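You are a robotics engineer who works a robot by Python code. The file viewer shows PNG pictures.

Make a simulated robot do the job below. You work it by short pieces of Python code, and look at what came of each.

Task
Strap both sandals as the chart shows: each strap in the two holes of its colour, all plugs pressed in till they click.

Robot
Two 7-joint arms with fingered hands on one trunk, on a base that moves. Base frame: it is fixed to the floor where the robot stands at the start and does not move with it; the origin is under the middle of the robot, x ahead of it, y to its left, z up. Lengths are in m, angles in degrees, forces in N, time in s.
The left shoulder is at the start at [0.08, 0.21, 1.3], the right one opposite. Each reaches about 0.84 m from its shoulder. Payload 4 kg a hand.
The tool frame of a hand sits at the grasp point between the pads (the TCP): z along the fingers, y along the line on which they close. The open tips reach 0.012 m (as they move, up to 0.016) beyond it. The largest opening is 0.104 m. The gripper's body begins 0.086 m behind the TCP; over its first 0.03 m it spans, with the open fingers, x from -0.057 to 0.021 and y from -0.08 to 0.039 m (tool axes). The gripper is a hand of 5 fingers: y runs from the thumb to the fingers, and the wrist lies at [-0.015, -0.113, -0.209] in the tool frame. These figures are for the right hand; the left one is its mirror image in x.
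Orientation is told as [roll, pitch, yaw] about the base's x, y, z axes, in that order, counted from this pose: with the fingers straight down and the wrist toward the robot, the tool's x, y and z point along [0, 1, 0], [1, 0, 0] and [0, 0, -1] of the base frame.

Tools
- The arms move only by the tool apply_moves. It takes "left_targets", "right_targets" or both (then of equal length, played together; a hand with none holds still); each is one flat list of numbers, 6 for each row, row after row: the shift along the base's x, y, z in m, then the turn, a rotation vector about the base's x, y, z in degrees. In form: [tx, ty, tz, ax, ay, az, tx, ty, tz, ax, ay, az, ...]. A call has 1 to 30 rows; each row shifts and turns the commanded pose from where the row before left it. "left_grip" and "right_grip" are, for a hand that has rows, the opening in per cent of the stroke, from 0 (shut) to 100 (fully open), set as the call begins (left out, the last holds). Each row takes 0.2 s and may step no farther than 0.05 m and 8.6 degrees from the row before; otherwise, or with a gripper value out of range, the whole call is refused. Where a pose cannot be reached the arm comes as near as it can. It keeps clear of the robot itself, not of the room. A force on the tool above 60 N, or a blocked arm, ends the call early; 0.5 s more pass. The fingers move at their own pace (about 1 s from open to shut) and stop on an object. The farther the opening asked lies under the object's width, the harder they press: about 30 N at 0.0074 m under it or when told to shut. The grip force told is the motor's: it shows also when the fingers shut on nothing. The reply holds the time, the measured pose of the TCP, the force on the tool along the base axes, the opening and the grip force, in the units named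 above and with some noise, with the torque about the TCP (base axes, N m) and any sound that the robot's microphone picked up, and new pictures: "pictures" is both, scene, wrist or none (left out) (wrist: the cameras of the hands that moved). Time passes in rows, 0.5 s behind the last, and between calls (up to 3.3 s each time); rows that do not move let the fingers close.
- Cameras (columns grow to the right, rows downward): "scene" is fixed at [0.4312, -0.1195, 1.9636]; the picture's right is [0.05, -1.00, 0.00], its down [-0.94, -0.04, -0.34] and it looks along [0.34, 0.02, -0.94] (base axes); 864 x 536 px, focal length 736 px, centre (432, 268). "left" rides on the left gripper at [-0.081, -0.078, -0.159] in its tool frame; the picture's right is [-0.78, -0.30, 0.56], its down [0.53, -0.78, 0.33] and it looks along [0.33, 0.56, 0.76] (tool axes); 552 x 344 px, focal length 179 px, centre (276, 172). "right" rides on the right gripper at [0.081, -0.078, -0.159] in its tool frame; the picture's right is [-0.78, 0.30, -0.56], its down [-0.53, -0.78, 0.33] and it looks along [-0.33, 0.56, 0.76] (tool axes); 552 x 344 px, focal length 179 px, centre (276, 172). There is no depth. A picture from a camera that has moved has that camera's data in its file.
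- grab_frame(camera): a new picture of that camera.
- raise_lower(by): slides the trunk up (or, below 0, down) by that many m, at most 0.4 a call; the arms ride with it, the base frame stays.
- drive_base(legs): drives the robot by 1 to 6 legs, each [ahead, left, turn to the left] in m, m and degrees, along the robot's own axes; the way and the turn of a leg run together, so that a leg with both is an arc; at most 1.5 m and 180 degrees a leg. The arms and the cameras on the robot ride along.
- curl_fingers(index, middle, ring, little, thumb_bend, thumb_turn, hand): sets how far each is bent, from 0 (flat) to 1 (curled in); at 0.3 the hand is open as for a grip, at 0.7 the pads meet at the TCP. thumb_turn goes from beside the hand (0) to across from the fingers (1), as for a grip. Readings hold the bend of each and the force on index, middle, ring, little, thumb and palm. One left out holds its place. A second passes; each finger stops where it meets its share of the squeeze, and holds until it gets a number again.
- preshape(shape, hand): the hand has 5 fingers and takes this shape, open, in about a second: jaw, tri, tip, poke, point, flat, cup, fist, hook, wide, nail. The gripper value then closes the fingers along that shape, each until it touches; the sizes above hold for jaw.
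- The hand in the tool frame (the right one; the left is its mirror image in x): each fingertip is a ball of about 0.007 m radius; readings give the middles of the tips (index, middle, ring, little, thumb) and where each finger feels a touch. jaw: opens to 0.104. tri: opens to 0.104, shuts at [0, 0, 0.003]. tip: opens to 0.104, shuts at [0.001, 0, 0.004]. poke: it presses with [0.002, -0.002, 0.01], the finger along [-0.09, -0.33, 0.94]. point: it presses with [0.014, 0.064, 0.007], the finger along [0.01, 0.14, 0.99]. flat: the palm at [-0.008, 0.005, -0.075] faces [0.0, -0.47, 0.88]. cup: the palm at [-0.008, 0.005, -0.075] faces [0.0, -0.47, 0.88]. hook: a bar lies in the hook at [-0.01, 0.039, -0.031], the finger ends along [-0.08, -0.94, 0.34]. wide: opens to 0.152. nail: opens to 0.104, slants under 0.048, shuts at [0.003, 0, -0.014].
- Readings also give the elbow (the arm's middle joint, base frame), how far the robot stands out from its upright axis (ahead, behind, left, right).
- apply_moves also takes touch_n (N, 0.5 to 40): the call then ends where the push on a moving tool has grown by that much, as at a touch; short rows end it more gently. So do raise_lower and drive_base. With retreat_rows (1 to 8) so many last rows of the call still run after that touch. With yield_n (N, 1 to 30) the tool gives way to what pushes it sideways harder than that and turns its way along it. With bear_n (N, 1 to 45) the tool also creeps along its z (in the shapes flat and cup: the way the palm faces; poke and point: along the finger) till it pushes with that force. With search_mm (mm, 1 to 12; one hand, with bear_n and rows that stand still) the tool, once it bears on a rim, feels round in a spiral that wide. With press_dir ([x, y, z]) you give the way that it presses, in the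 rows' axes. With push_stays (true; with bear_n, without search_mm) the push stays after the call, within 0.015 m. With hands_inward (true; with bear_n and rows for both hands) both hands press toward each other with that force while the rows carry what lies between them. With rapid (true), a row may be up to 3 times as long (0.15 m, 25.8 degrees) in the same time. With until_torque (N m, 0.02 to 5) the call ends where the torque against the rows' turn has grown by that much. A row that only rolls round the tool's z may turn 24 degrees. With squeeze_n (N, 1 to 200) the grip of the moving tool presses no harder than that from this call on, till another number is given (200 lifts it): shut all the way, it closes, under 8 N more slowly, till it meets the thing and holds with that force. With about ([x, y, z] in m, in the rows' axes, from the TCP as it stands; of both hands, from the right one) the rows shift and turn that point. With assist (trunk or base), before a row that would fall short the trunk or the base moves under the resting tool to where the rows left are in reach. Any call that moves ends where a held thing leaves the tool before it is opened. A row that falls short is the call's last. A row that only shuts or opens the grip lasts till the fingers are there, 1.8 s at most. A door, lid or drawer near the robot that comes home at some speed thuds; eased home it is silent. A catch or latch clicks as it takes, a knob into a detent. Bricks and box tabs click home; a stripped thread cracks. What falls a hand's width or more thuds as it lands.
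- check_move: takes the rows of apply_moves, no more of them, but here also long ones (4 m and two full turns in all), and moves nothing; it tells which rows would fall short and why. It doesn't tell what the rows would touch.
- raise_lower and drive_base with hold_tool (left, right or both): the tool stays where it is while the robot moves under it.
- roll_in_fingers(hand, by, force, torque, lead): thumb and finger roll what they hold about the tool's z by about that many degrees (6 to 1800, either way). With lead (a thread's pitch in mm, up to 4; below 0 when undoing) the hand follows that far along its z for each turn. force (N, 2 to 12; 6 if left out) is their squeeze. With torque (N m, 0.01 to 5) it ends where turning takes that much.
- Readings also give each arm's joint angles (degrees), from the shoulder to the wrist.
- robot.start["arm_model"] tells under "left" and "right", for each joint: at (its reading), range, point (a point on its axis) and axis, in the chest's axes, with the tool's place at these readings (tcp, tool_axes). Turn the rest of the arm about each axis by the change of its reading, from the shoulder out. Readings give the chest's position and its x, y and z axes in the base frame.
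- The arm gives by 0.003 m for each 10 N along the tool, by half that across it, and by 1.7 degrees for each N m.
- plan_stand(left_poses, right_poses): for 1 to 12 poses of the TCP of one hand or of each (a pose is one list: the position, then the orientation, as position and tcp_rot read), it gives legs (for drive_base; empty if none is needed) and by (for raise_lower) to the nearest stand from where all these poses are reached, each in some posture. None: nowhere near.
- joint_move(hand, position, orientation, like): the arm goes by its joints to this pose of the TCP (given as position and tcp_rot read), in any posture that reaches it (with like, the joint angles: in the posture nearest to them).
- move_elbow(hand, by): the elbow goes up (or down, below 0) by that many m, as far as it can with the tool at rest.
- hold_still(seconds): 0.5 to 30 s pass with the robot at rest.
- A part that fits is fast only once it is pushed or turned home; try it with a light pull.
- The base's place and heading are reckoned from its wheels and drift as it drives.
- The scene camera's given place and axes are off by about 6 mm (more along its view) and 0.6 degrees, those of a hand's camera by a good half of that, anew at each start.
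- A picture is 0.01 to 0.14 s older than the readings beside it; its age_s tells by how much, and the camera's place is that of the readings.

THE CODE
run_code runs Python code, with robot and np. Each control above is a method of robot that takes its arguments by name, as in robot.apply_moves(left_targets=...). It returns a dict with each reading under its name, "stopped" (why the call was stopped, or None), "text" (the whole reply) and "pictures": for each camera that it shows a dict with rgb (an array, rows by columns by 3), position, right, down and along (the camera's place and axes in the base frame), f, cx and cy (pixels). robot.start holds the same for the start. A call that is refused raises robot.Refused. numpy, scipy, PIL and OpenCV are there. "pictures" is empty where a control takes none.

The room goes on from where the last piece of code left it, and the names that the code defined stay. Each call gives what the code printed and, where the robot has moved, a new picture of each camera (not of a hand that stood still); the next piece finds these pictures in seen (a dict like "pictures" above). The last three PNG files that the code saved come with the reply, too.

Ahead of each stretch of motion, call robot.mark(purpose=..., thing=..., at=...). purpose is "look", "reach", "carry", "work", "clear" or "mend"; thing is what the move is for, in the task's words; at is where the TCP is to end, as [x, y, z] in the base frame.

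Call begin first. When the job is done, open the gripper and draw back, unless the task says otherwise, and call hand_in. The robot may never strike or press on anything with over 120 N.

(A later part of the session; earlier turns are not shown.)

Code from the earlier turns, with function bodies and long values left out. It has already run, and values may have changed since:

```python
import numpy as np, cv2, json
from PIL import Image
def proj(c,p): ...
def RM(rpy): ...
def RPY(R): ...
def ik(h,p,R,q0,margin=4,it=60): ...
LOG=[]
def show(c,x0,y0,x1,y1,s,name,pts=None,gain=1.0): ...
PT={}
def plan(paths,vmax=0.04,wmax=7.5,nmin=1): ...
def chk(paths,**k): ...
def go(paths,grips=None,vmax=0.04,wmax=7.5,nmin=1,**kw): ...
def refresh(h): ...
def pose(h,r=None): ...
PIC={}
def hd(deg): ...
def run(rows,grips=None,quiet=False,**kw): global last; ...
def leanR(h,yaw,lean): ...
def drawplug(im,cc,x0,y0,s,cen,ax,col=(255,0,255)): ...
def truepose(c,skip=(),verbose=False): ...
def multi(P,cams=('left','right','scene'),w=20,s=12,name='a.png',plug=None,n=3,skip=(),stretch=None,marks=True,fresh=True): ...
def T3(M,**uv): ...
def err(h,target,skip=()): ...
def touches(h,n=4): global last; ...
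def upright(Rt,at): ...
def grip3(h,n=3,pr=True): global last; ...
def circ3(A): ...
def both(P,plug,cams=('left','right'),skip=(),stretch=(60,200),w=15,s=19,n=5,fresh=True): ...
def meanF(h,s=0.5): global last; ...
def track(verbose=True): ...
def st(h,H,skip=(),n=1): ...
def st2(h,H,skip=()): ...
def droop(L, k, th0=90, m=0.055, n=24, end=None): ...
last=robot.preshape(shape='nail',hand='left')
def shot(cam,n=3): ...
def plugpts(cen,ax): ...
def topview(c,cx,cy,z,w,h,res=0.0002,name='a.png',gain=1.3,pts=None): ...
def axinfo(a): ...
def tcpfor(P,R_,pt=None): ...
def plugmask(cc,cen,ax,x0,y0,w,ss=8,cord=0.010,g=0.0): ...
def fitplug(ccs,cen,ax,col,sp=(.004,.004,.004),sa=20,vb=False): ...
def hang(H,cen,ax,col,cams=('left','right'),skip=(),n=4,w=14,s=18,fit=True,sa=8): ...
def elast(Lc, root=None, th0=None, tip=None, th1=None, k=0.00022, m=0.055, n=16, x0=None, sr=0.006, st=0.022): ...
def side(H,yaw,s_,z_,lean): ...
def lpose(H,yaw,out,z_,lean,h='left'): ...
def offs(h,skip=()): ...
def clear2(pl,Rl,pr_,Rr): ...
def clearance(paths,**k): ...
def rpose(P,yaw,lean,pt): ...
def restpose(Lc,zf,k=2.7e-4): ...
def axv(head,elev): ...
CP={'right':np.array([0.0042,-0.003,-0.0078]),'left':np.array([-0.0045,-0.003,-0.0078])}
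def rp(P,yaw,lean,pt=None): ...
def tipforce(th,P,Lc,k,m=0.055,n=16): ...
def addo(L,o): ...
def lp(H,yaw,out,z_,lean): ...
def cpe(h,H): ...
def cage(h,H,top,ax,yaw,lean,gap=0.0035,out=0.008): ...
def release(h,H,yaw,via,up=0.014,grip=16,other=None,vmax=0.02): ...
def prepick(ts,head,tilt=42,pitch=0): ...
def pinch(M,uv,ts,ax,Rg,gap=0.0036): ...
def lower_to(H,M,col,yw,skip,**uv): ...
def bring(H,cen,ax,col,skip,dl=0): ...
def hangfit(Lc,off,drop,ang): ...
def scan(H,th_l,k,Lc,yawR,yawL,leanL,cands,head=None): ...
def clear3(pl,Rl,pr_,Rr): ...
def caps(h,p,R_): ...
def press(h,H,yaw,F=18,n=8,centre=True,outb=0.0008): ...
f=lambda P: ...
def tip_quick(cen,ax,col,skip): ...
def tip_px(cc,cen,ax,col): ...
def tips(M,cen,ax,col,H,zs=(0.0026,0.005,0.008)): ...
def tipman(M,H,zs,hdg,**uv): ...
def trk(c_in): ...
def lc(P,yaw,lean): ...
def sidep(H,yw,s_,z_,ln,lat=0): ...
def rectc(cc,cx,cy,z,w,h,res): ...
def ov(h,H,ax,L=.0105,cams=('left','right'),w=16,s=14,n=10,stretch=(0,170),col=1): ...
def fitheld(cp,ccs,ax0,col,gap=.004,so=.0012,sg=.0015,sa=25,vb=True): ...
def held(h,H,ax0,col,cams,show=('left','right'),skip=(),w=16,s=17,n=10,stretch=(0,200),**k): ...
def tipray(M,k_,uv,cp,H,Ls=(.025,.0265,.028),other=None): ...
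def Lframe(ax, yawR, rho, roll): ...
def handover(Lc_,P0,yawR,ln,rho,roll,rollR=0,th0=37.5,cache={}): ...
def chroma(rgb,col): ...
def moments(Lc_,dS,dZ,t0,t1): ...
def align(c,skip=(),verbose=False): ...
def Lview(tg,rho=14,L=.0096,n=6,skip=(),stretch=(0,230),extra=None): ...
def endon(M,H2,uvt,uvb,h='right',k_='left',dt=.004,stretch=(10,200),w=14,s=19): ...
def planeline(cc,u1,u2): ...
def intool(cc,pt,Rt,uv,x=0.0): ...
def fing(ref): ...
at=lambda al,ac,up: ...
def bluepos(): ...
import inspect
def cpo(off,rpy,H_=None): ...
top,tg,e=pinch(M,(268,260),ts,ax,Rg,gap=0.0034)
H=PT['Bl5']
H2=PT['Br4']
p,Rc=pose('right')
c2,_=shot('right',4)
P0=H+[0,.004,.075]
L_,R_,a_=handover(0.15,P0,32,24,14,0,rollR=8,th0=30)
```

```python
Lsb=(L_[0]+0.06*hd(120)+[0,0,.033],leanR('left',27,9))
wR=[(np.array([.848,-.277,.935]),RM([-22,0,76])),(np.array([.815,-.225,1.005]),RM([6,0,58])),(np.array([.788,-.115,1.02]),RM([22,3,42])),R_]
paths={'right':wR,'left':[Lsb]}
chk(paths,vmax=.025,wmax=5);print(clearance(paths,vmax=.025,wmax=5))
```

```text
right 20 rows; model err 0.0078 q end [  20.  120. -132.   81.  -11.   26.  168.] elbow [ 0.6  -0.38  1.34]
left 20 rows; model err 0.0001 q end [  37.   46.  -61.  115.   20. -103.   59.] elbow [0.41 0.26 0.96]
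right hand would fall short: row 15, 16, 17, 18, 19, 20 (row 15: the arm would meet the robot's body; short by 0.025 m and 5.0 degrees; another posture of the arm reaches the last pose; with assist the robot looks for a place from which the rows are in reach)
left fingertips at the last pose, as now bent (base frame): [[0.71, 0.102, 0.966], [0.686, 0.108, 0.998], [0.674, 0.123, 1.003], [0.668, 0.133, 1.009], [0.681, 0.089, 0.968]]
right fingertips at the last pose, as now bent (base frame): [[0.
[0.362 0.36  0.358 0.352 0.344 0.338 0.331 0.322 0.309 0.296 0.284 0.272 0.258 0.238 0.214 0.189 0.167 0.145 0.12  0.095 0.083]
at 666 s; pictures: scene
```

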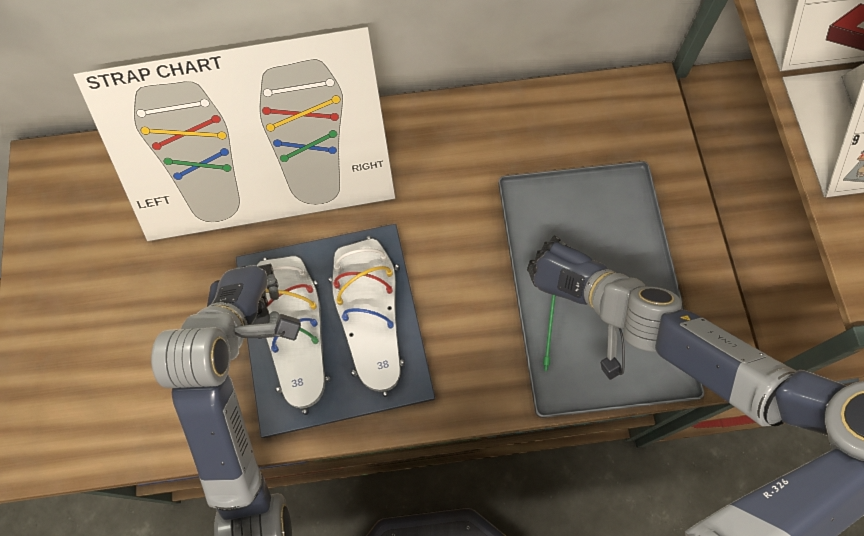

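```python
print('now',last['right_joint angles'],last['right_elbow'])
for e in LOG[-80:]:
    if e['right_position'][2]>.97: print(e['t'],e['right_position'],e['right_tcp_rot'],e['right_joint angles'],e['right_elbow'])
print(robot.start['arm_model']['right'])
def trychk(wR):
    pl=plan({'right':wR},vmax=.025,wmax=5);rows,P,Rs=pl['right']
    q=np.array(last['right_joint angles']);Cx=np.array(last['chest axes']).T;cp=np.array(last['chest position']);Q=[]
    for p,Rr in zip(P,Rs):
        q,e,pts=ik('right',Cx.T@(p-cp),Cx.T@Rr,q,it=25);Q.append(q)
    Q=np.array(Q);r=robot.check_move(right_targets=rows.ravel().tolist())
    print(len(rows),'q6',Q[::2,5].round(),'end',Q[-1].round(),r['text'][:150].replace('\n',' '))
A=lambda p,r:(np.array(p),RM(r))
trychk([A([.848,-.277,.935],[-35,0,60]),A([.815,-.225,1.005],[-10,0,35]),A([.788,-.115,1.02],[15,3,35]),R_])
trychk([A([.848,-.277,.935],[-30,0,55]),A([.825,-.225,1.0],[-10,0,25]),A([.795,-.115,1.015],[15,3,28]),R_])
trychk([A([.855,-.277,.935],[-35,0,75]),A([.84,-.2,1.0],[-20,0,55]),A([.80,-.1,1.015],[8,3,40]),R_])
```

```text
now [57.0, 94.0, -127.2, 90.1, 32.3, 1.9, 5.2] [0.5477, -0.5475, 1.2136]
577.6 [0.8267, -0.0186, 0.9939] [24.0, 3.2, 36.9] [24.3, 93.4, -93.3, 68.4, 105.5, -49.0, 21.3] [0.6405, -0.4129, 1.1974]
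581.4 [0.8268, -0.0176, 0.9938] [24.0, 3.2, 36.9] [24.3, 93.4, -93.2, 68.3, 105.5, -49.1, 21.2] [0.6385, -0.4152, 1.1977]
582.5 [0.8267, -0.0175, 0.9938] [24.0, 3.2, 36.9] [24.3, 93.4, -93.2, 68.3, 105.5, -49.1, 21.2] [0.6385, -0.4152, 1.1977]
634.7 [0.7888, -0.0406, 0.9815] [26.2, 7.7, 37.9] [29.2, 85.5, -85.3, 75.7, 96.6, -57.5, 25.5] [0.6286, -0.4356, 1.1556]
636.8 [0.7886, -0.0409, 0.9816] [26.2, 7.7, 37.9] [29.2, 85.6, -85.3, 75.7, 96.6, -57.5, 25.5] [0.6286, -0.4356, 1.1556]
637.8 [0.7887, -0.0408, 0.9816] [26.2, 7.7, 37.9] [29.2, 85.5, -85.3, 75.7, 96.6, -57.5, 25.5] [0.6286, -0.4356, 1.1556]
{'at': [12.91, 5.49, 22.98, 142.05, 20.72, -114.49, -22.17], 'range': [[-107.0, 107.0], [-66.0, 124.0], [-147.0, 147.0], [2.0, 147.0], [-164.0, 164.0], [-115.0, 115.0], [-172.0, 172.0]], 'point': [[0.077, -0.209, 0.0704], [0.0772, -0.2091, 0.0004], [0.0857, -0.2111, -0.0892], [0.0897, -0.204, -0.2999], [0.1161, -0.2274, -0.2085], [0.2019, -0.2973, -0.0371], [0.2442, -0.2974, -0.0928]], 'axis': [[0.0022, -0.0007, -1.0], [-0.2234, -0.9747, 0.0002], [0.0954, -0.0221, -0.9952], [-0.5845, -0.8105, -0.038], [0.4204, -0.3426, 0.8402], [-0.301, -0.9262, -0.227], [0.6047, -0.0013, -0.7965]], 'slides': [False, False, False, False, False, False, False], 'tcp': [0.3161, -0.2826, -0.2459], 'tool_axes': [[0.0006, 1.0, -0.0012], [1.0, -0.0006, 0.0036], [0.0036, -0.0012, -1.0]]}
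22 q6 [  3.  -6. -24. -44. -57. -66. -73. -75. -75. -73. -70. -68.] end [ 29.  74. -70.  82.  79. -68.  27.] every row is in reach right fingertips at the last pose, as now bent (base frame): [[0.779, -0.035, 1.009], [0.791, -0.06, 1.041], [0.801, -0.076, 1.0
23 q6 [  3.  -4. -19. -41. -55. -65. -73. -78. -77. -75. -72. -68.] end [ 29.  74. -69.  82.  79. -68.  27.] every row is in reach right fingertips at the last pose, as now bent (base frame): [[0.779, -0.035, 1.009], [0.791, -0.061, 1.041], [0.801, -0.076, 1.
19 q6 [  3.   1.   2. -30. -54. -65. -70. -73. -72. -69.] end [ 29.  74. -69.  82.  79. -68.  27.] every row is in reach right fingertips at the last pose, as now bent (base frame): [[0.779, -0.035, 1.009], [0.791, -0.06, 1.041], [0.801, -0.076, 1.0
at 666 s; pictures: scene
```

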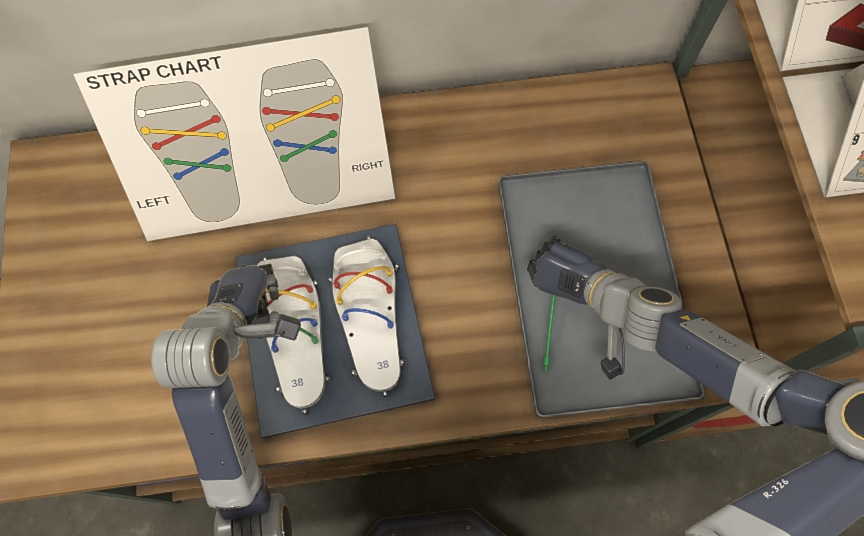

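```python
wR=[A([.846,-.28,.96],[-36,0,63]),A([.818,-.225,1.012],[-10,0,38]),A([.788,-.115,1.02],[15,3,35]),R_]
paths={'right':wR,'left':[Lsb]}
pl=plan(paths,vmax=.025,wmax=5);r=robot.check_move(**{h+'_targets':v[0].ravel().tolist() for h,v in pl.items()});print(r['text'][:60],clearance(paths,vmax=.025,wmax=5).min())
if r['text'].startswith('every row'):
    robot.mark(purpose='carry',thing='green strap to right sole hole (row 5, left)',at=R_[0].tolist())
    go(paths,vmax=.025,wmax=5)
    print(last['right_joint angles'])
    M=multi(P0+.01*a_,cams=('left','right','scene'),n=6,w=26,s=9,marks=False)
```

```text
every row is in reach
left fingertips at the last pose, as n 0.083
t671.5 right [ 0.7733 -0.0378  0.9958] [24.1  3.6 39.3] F [-0.2, 0.2, 0.5] w 0.0003 gf 3.0 tips [4.4, 4.8, -13.3] [2.1, -9.9, -13.8] ff [0.1, 0.0, 0.1, 0.0, 0.7, 0.0] touch [None, None, None, None, [-1.8, -6.1, -5.9]]
t671.5 left [0.696  0.0966 0.9533] [-8.7 -0.2 27. ] F [0.0, 0.2, 1.2] w 0.0165 gf 0.1 tips [-2.9, 16.5, -13.2] [-1.9, -16.3, -14.7] ff [0.0, 0.0, 0.0, 0.0, 0.0, 0.0] touch None
[31.6, 86.9, -84.3, 82.7, 92.8, -55.8, 28.7]
(left: not aligned)
at 673 s; pictures: scene, right, left, a.png
```

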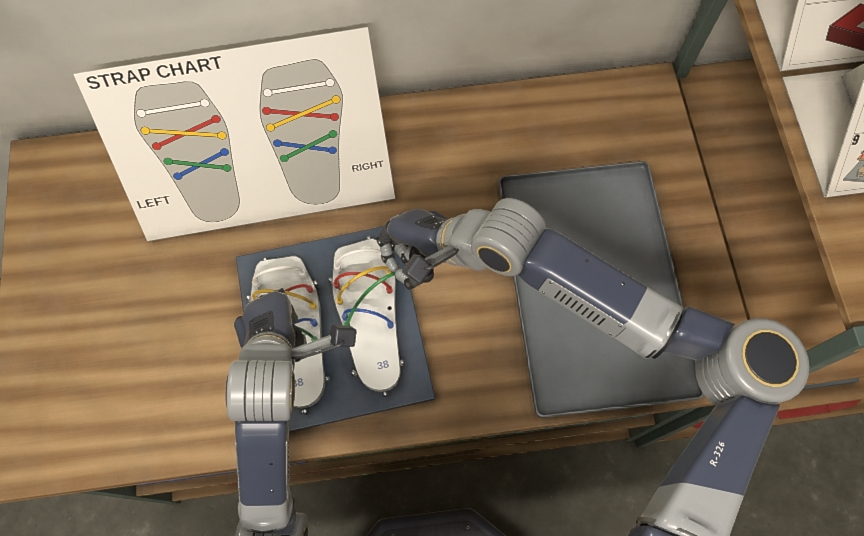

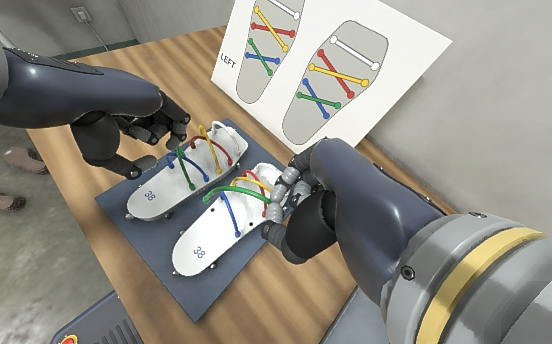

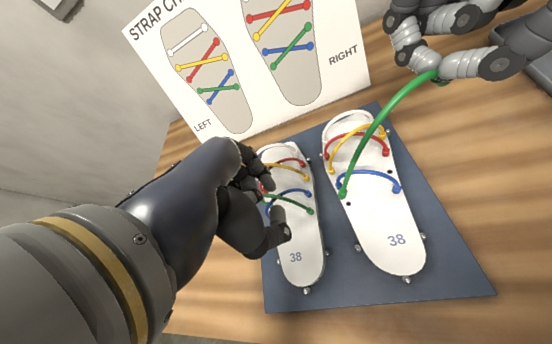

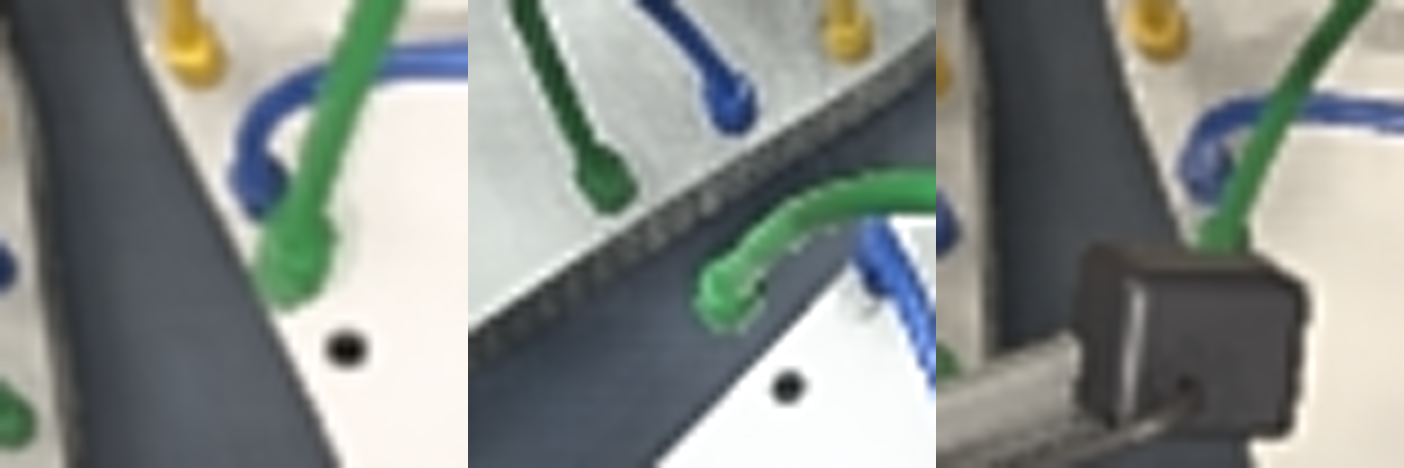

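```python
src=inspect.getsource(align).replace('if len(P)<2:','if len(P)<1:');exec(src)
M=multi(P0+.01*a_,cams=('left','right'),n=10,w=15,s=19,marks=False)
print({k_:(M[k_]['off'],M[k_]['crop']) for k_ in M})
for k_ in M: print(k_,[((proj(M[k_],P_)-M[k_]['crop'][:2])*19+[M[k_]['off'],0]).round() for P_ in (P0+.004*a_,P0+.016*a_,H)],align(PIC[k_],verbose=True) is None)
show(M['left'],380,20,500,120,8,'b.png')
```

```text
{'left': (0, (321, 175, 19)), 'right': (570, (188, 178, 19))}
left 1 holes [-0.1  0.6 -0.  -0.4 -0.1  0.2] rms 0.01
left [array([305., 247.]), array([280., 340.]), array([523., 548.])] False
right 2 holes [ 0.9  0.1 -0.2 -0.1  0.5 -0.3] rms 0.03
right [array([877., 286.]), array([860., 317.]), array([1037.,  609.])] False
at 673 s; pictures: a.png, b.png
```

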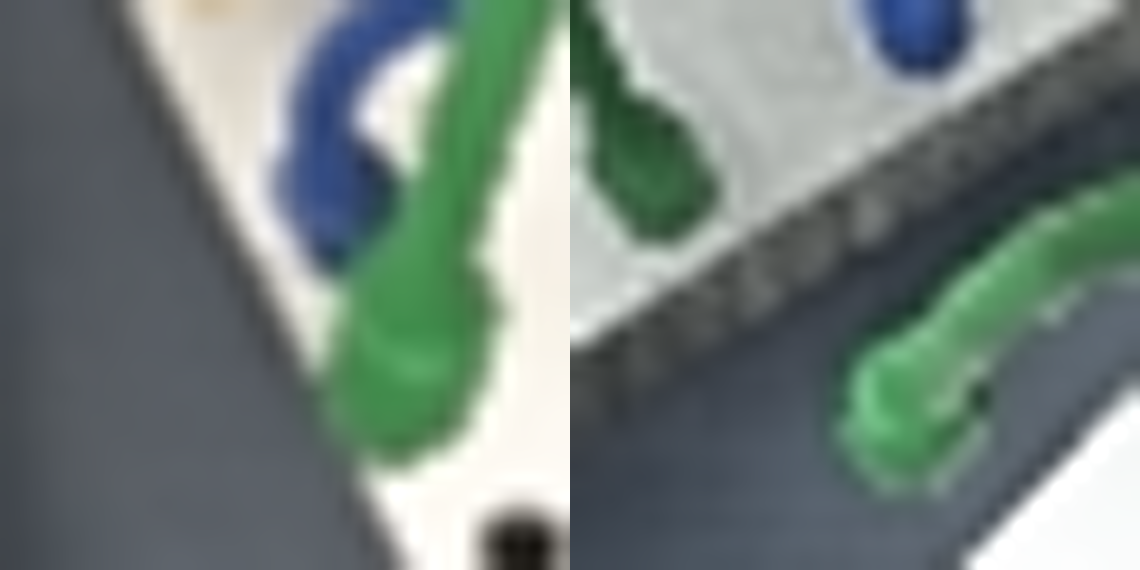

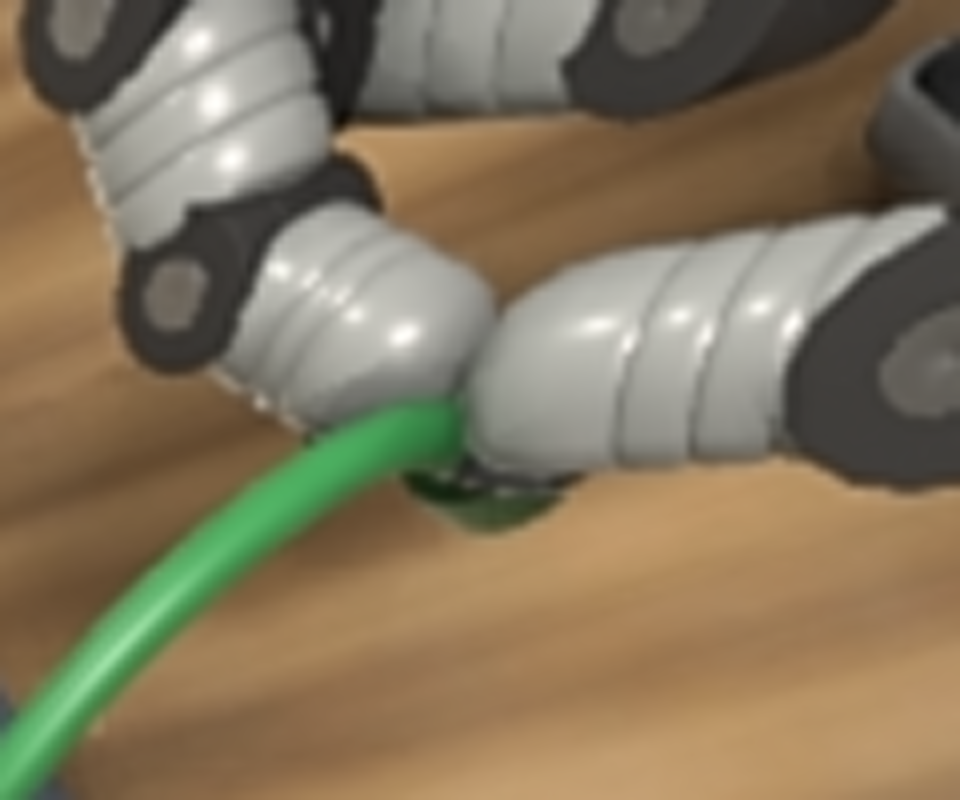

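```python
t1=T3(M,left=(420,305),right=(919,395));t2=T3(M,left=(399,394),right=(905,430))
print((t1[0]-H)*1000,t1[1],(t2[0]-H)*1000,t2[1]);e=t2[0]-t1[0];print(np.linalg.norm(e),axinfo(e/np.linalg.norm(e)))
ax=e/np.linalg.norm(e);cen=(t1[0]+t2[0])/2
M=both(cen,(cen,ax),cams=('left','right'),stretch=None,w=14,s=19,fresh=False)
```

```text
[-1.2899 -0.3384 61.388 ] [0.0001, 0.0001] [-3.2142  2.4443 49.2151] [0.0002, 0.0002]
0.012634362230817289 heading 125 elev -74
at 673 s; pictures: a.png
```

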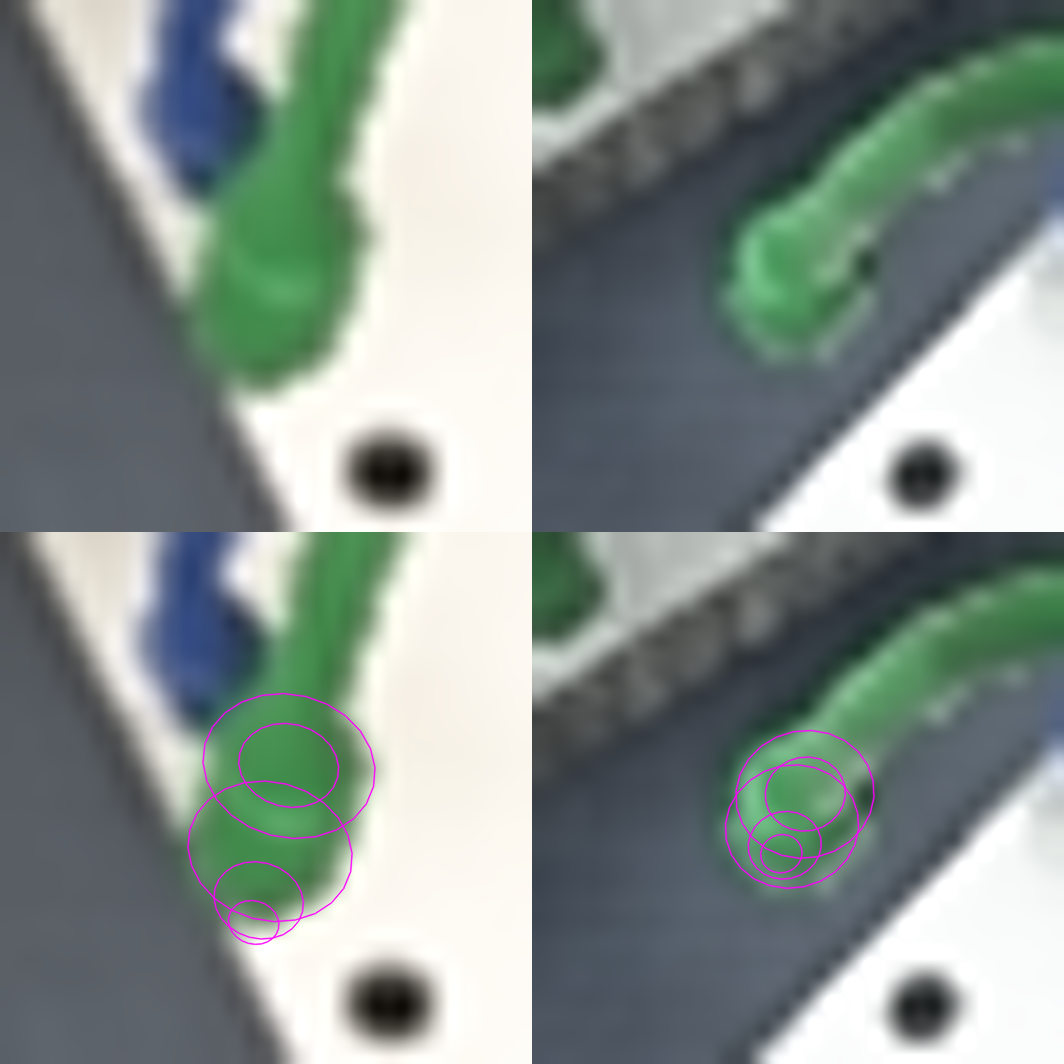

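```python
top=t1[0];ax=axv(125,-75);RL=Lframe(ax,34,15,0);tg=top-.0038*ax
o=offs('left');print('offs',o,RPY(RL))
pL=tcpfor(tg,RL,CP['left'])
wL=[(pL+.042*RL[:,0]+[0,0,.008],RL),(pL+.016*RL[:,0],RL),(pL,RL)]
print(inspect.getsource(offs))
chk({'left':wL},vmax=.015,wmax=4);print(clearance({'left':wL},vmax=.015,wmax=4))
```

```text
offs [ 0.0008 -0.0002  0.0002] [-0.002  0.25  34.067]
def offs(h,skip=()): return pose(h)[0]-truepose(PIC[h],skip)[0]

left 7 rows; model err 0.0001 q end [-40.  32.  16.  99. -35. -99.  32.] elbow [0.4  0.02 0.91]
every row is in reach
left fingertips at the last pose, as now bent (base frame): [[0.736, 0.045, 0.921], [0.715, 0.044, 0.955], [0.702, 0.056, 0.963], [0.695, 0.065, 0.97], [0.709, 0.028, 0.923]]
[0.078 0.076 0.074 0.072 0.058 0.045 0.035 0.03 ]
at 673 s; pictures: scene
```

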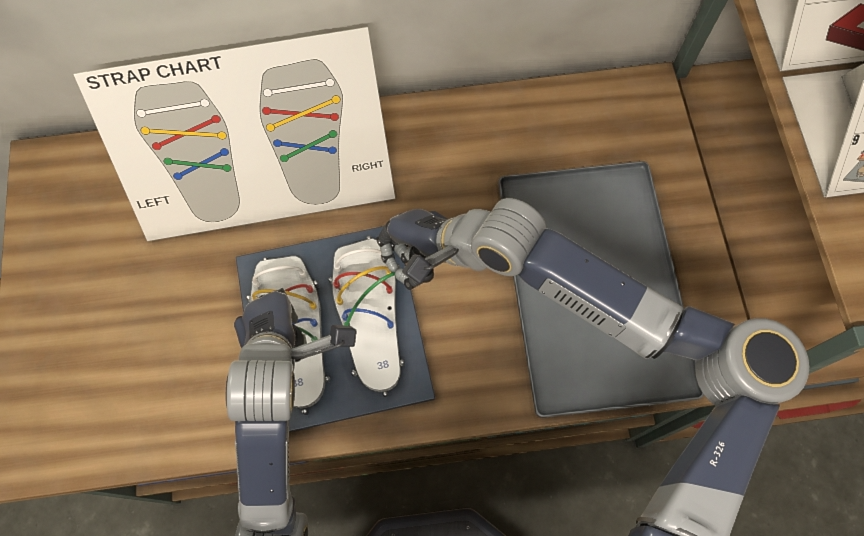

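```python
robot.mark(purpose='reach',thing='green strap free plug',at=pL.tolist())
go({'left':wL},vmax=.015,wmax=4)
M,cp,Rt=Lview(tg,rho=15)
```

```text
t674.6 left [0.7214 0.0382 0.9087] [-0.   0.7 33.9] F [0.0, -0.1, 0.1] w 0.0165 gf 0.1 tips [-2.9, 16.5, -13.2] [-1.9, -16.3, -14.7] ff [0.1, 0.0, 0.0, 0.1, 0.0, 0.0] touch None
cp-target [-1.3 -1.1  0.2] tool [-0.2 -1.7 -0.2]
at 675 s; pictures: scene, left, a.png
```

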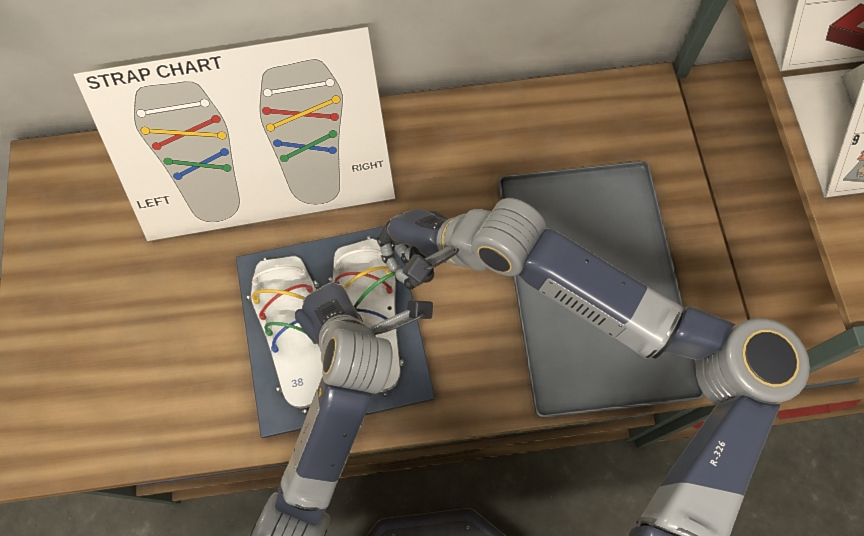

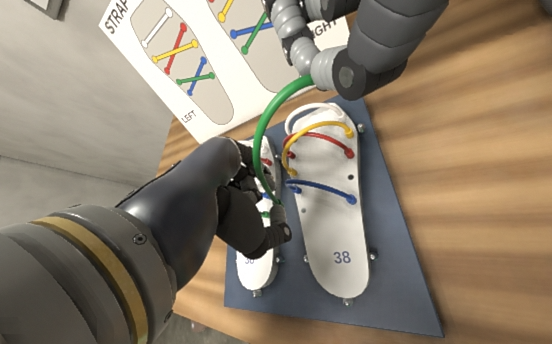

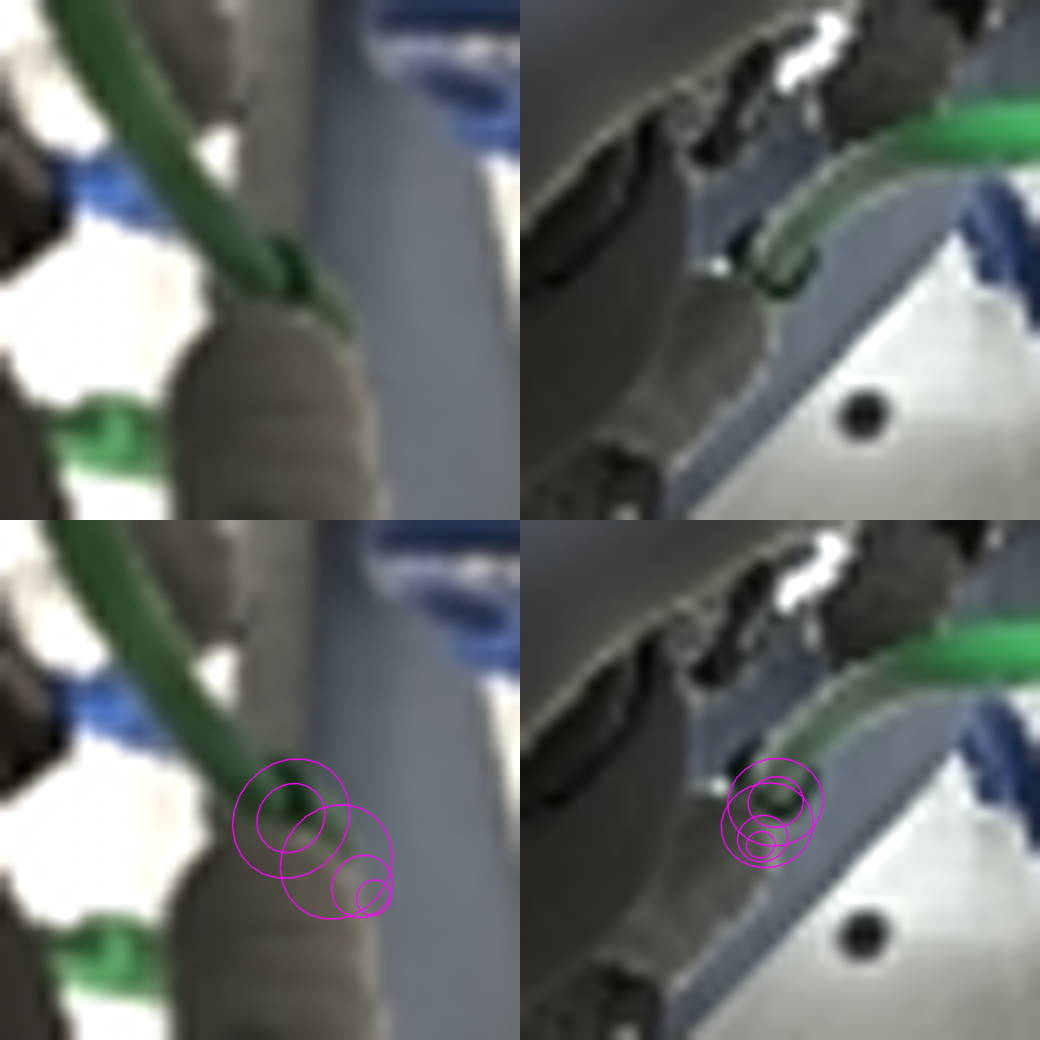

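```python
M=multi(tg,cams=('left','right'),w=12,s=22,n=14,marks=False,stretch=(0,140))
axh=Rt@np.array([np.sin(np.radians(15)),0,np.cos(np.radians(15))])
for k_ in M: print(k_,M[k_]['off'],[((proj(M[k_],P_)-M[k_]['crop'][:2])*22+[M[k_]['off'],0]).round() for P_ in (top,cp+.0036*axh)])
im0=np.array(Image.open('a.png'));im=im0.copy()
for k_ in M:
    sub=np.ascontiguousarray(im[:,M[k_]['off']:M[k_]['off']+528]);drawplug(sub,M[k_],*M[k_]['crop'],top+.006*ax,ax,col=(0,255,255));im[:,M[k_]['off']:M[k_]['off']+528]=sub
Image.fromarray(np.vstack([im0,im])).save('a.png')
```

```text
left 0 [array([305., 301.]), array([316., 328.])]
right 528 [array([798., 279.]), array([785., 301.])]
at 675 s; pictures: a.png
```

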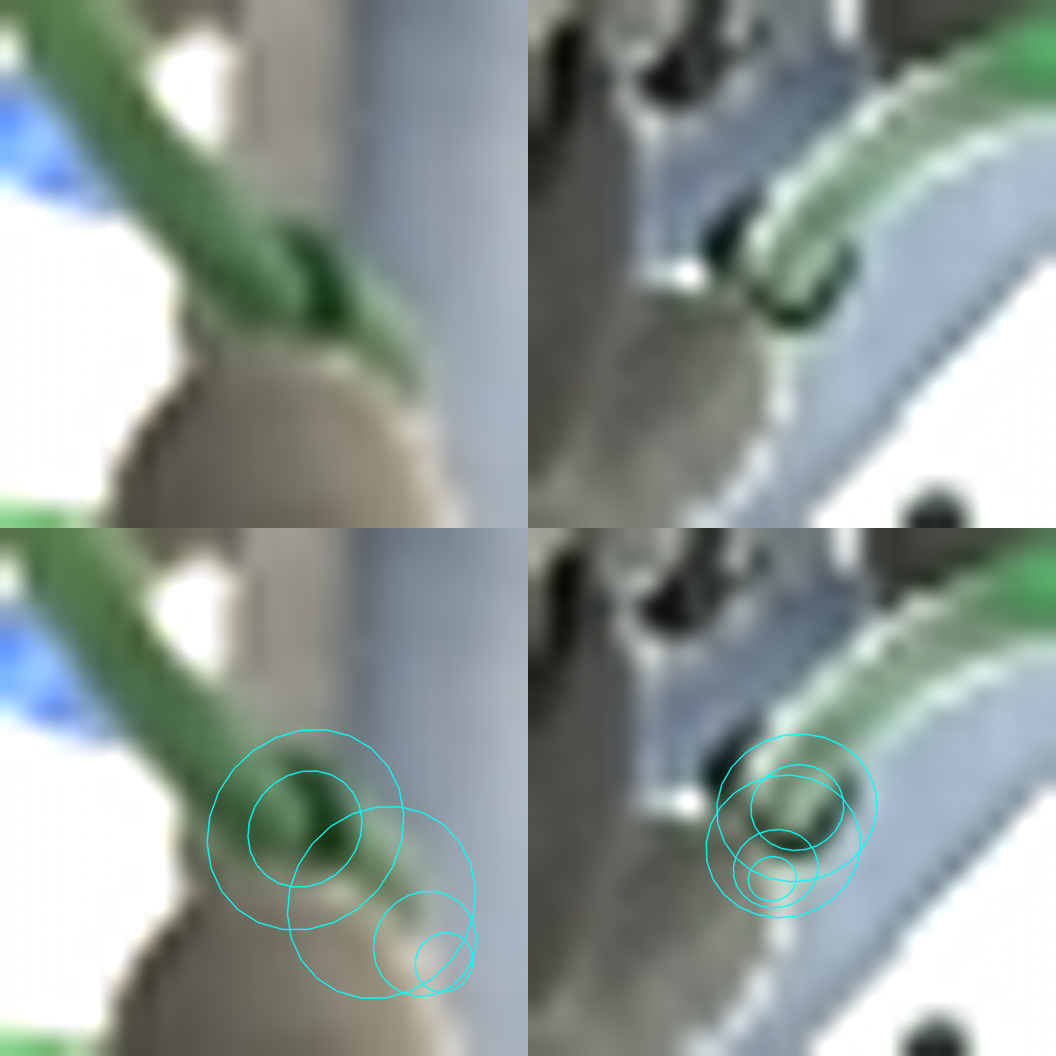

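```python
for uvl in ((253,315),(258,305)):
    t=T3(M,left=uvl,right=(782,258));print((t[0]-H)*1000,t[1],'top-cp tool',(Rt.T@(t[0]-cp)*1000).round(1),'wanted',(Rt.T@(.0036*axh)*1000).round(1))
print(M['left']['position']-cp,M['right']['position']-cp)
```

```text
[-2.0317  0.9235 63.2662] [0.0005, 0.0005] top-cp tool [2.6 1.8 2. ] wanted [ 0.9 -0.   3.5]
[-1.789   0.7617 63.4001] [0.0002, 0.0002] top-cp tool [2.4 1.9 1.8] wanted [ 0.9 -0.   3.5]
[-0.019  -0.1057  0.1543] [-0.0015 -0.1051  0.2598]
at 675 s; pictures: none, as the robot has not moved
```

```python
d=Rt@np.array([.0017,.0019,.0004])
run({'left':[np.r_[d/2,0,0,0]]*2},quiet=True)
M,cp,Rt=Lview(tg+d,rho=15,n=10,stretch=(0,160))
```

```text
cp-target [-0.9 -0.5 -1.9] tool [ 0.1 -1.   1.9]
at 675 s; pictures: scene, a.png
```

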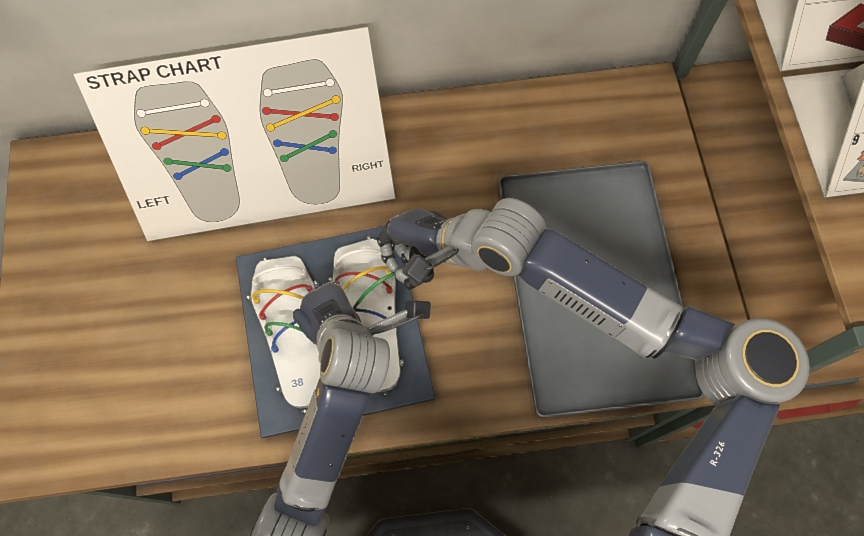

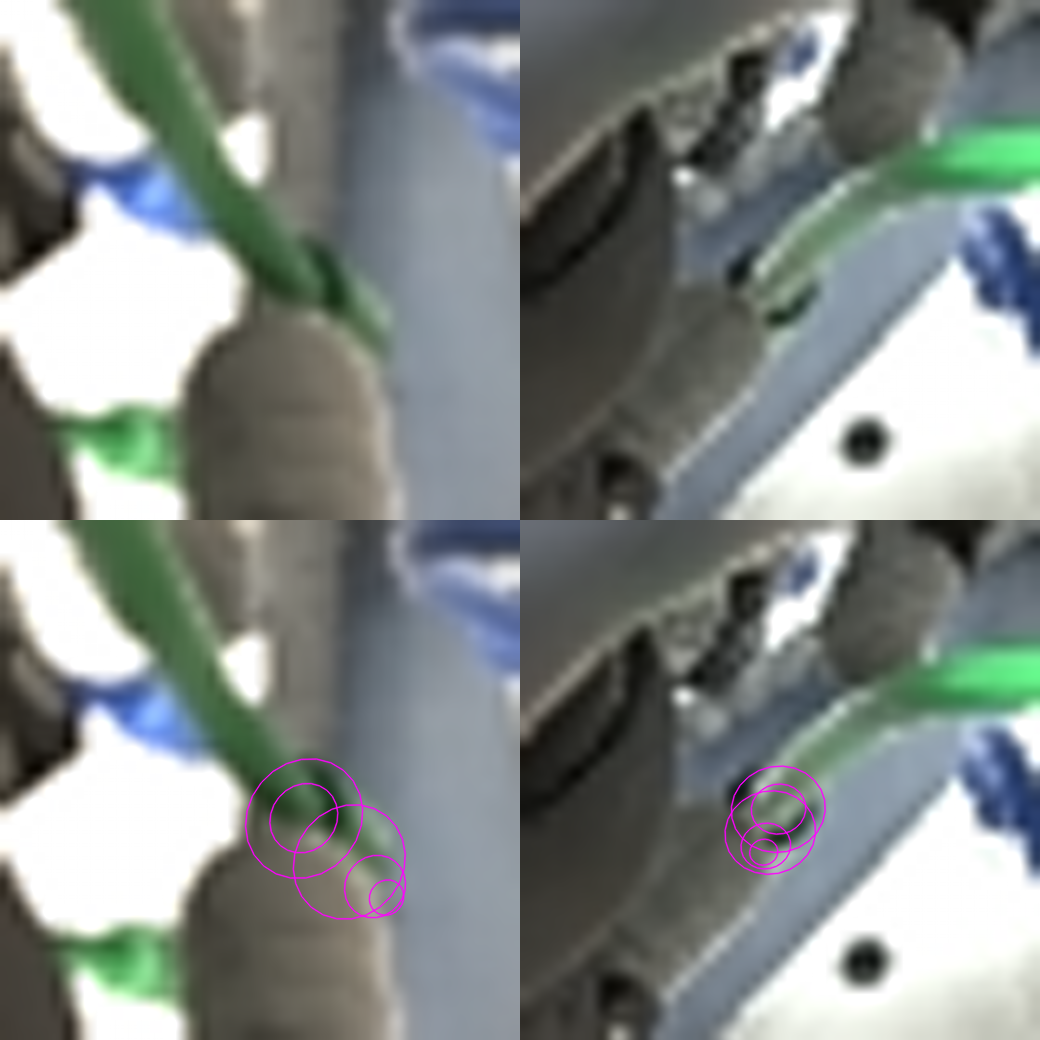

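```python
d2=Rt@np.array([.0003,.0004,-.0009])
run({'left':[np.r_[d2,0,0,0]]+[[0]*6]*3},grips={'left':0},squeeze_n=3)
M,cp,Rt=Lview(tg+d,rho=15,n=10,stretch=(0,160))
```

```text
t676.7 left [0.7217 0.0421 0.9079] [-0.1  0.6 33.8] F [-0.2, 0.02, -0.09] w 0.0001 gf 3.0 tips [-4.6, 4.6, -12.0] [-2.7, -11.0, -14.9] ff [0.0, 0.0, 0.1, 0.1, 0.2, 0.0] touch None
cp-target [-1.2 -0.5 -0.3] tool [ 0.3 -1.3  0.3]
at 678 s; pictures: scene, left, a.png
```

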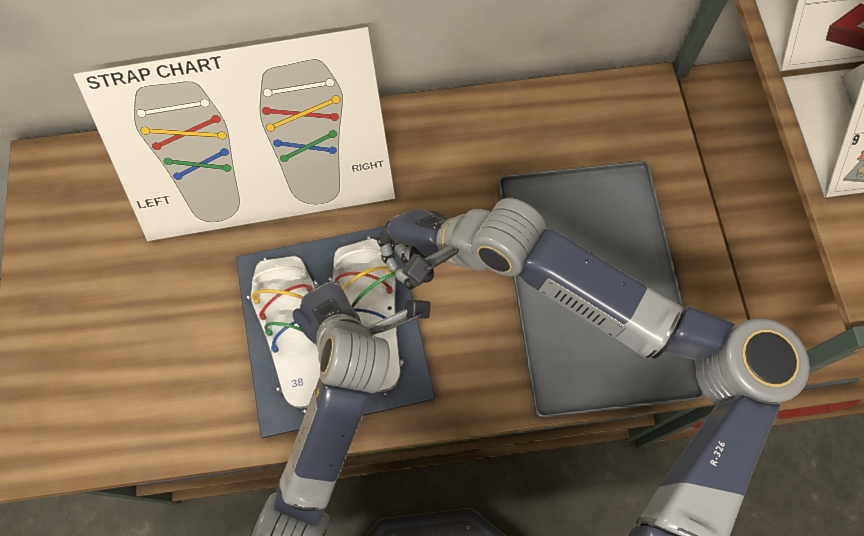

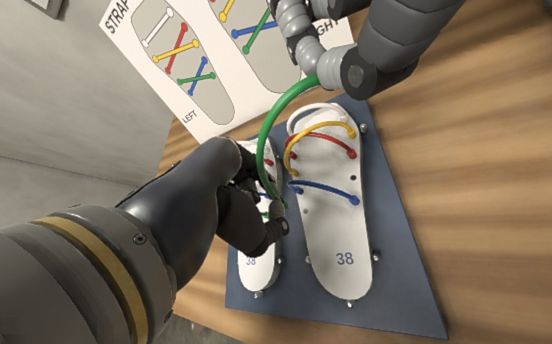

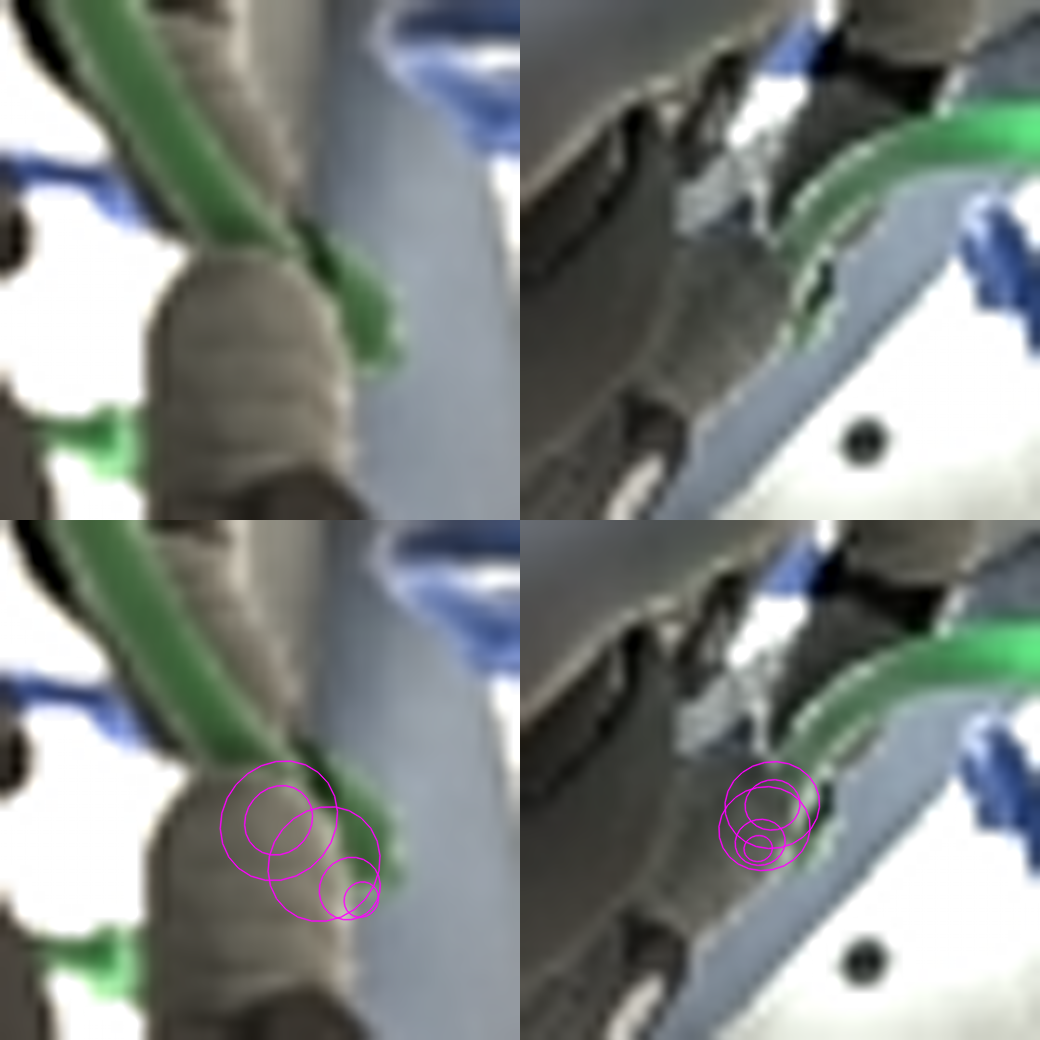

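```python
yL=38
Lt=lc(H+[0,0,.035],yL,9);Rt_=rp(H-.085*hd(126)+[0,0,.068],28,40)
paths={'left':[Lt],'right':[Rt_]}
print(Lt[0],Rt_[0]);chk(paths,vmax=.012,wmax=3);print(clearance(paths,vmax=.012,wmax=3))
```

```text
[0.7232 0.0393 0.8776] [ 0.7746 -0.0308  0.9103]
left 9 rows; model err 0.0001 q end [-44.  25.  24. 102. -31. -90.  41.] elbow [0.37 0.03 0.9 ]
right 9 rows; model err 0.0 q end [ 36.  53. -72.  84.  72. -52.  28.] elbow [ 0.56 -0.44  1.  ]
every row is in reach
left fingertips at the last pose, as now bent (base frame): [[0.729, 0.041, 0.891], [0.711, 0.05, 0.929], [0.698, 0.063, 0.934], [0.689, 0.072, 0.939], [0.716, 0.032, 0.893]]
right fingertips at the last pose, as now bent (base frame): [[0.782, -0.032, 0.923], [0.79, -0.067, 0.946], [0.796, -0.084, 0.94], [0.801, -0.095, 0.938], [0.769, -0.041, 0.922]]
[0.031 0.033 0.037 0.039 0.043 0.039 0.033 0.03  0.028 0.027]
at 678 s; pictures: scene
```

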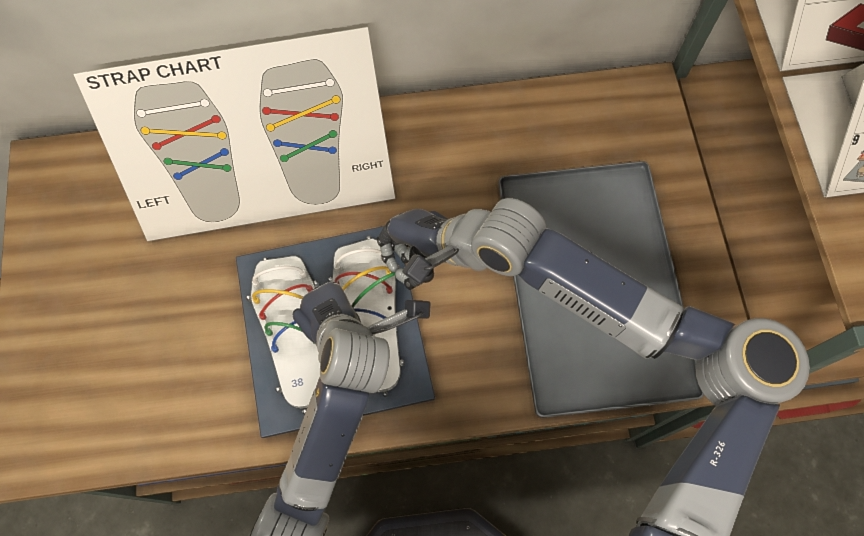

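```python
robot.mark(purpose='carry',thing='green strap plug to right sole hole (row 5, left)',at=Lt[0].tolist())
go(paths,vmax=.012,wmax=3)
pt,Rt=truepose(PIC['left']);axh=Rt@np.array([np.sin(np.radians(15)),0,np.cos(np.radians(15))])
M=ov('left',H,axh,w=18,s=15);print({k_:(M[k_]['off'],M[k_]['crop']) for k_ in M})
```

```text
t680.3 left [0.7239 0.0403 0.8769] [-8.8 -0.  38.3] F [0.0, 0.4, -0.2] w 0.0001 gf 2.7 tips [-4.6, 4.6, -12.0] [-3.2, -11.1, -13.7] ff [0.1, 0.0, 0.0, 0.1, 0.2, 0.0] touch None
t680.3 right [ 0.7752 -0.0297  0.912 ] [40.  -0.  28.3] F [0.5, -0.7, -0.8] w 0.0003 gf 2.8 tips [4.4, 4.8, -13.3] [2.1, -9.9, -13.8] ff [0.1, 0.1, 0.0, 0.0, 0.7, 0.0] touch [None, None, None, None, [-1.6, -6.0, -6.0]]
(right: not aligned)
cord point [ 0.6  0.6 34.3] model tip [-1.2  2.9  7.9]
{'left': (0, (268, 190, 15)), 'right': (540, (195, 200, 15))}
at 680 s; pictures: scene, right, left, a.png
```

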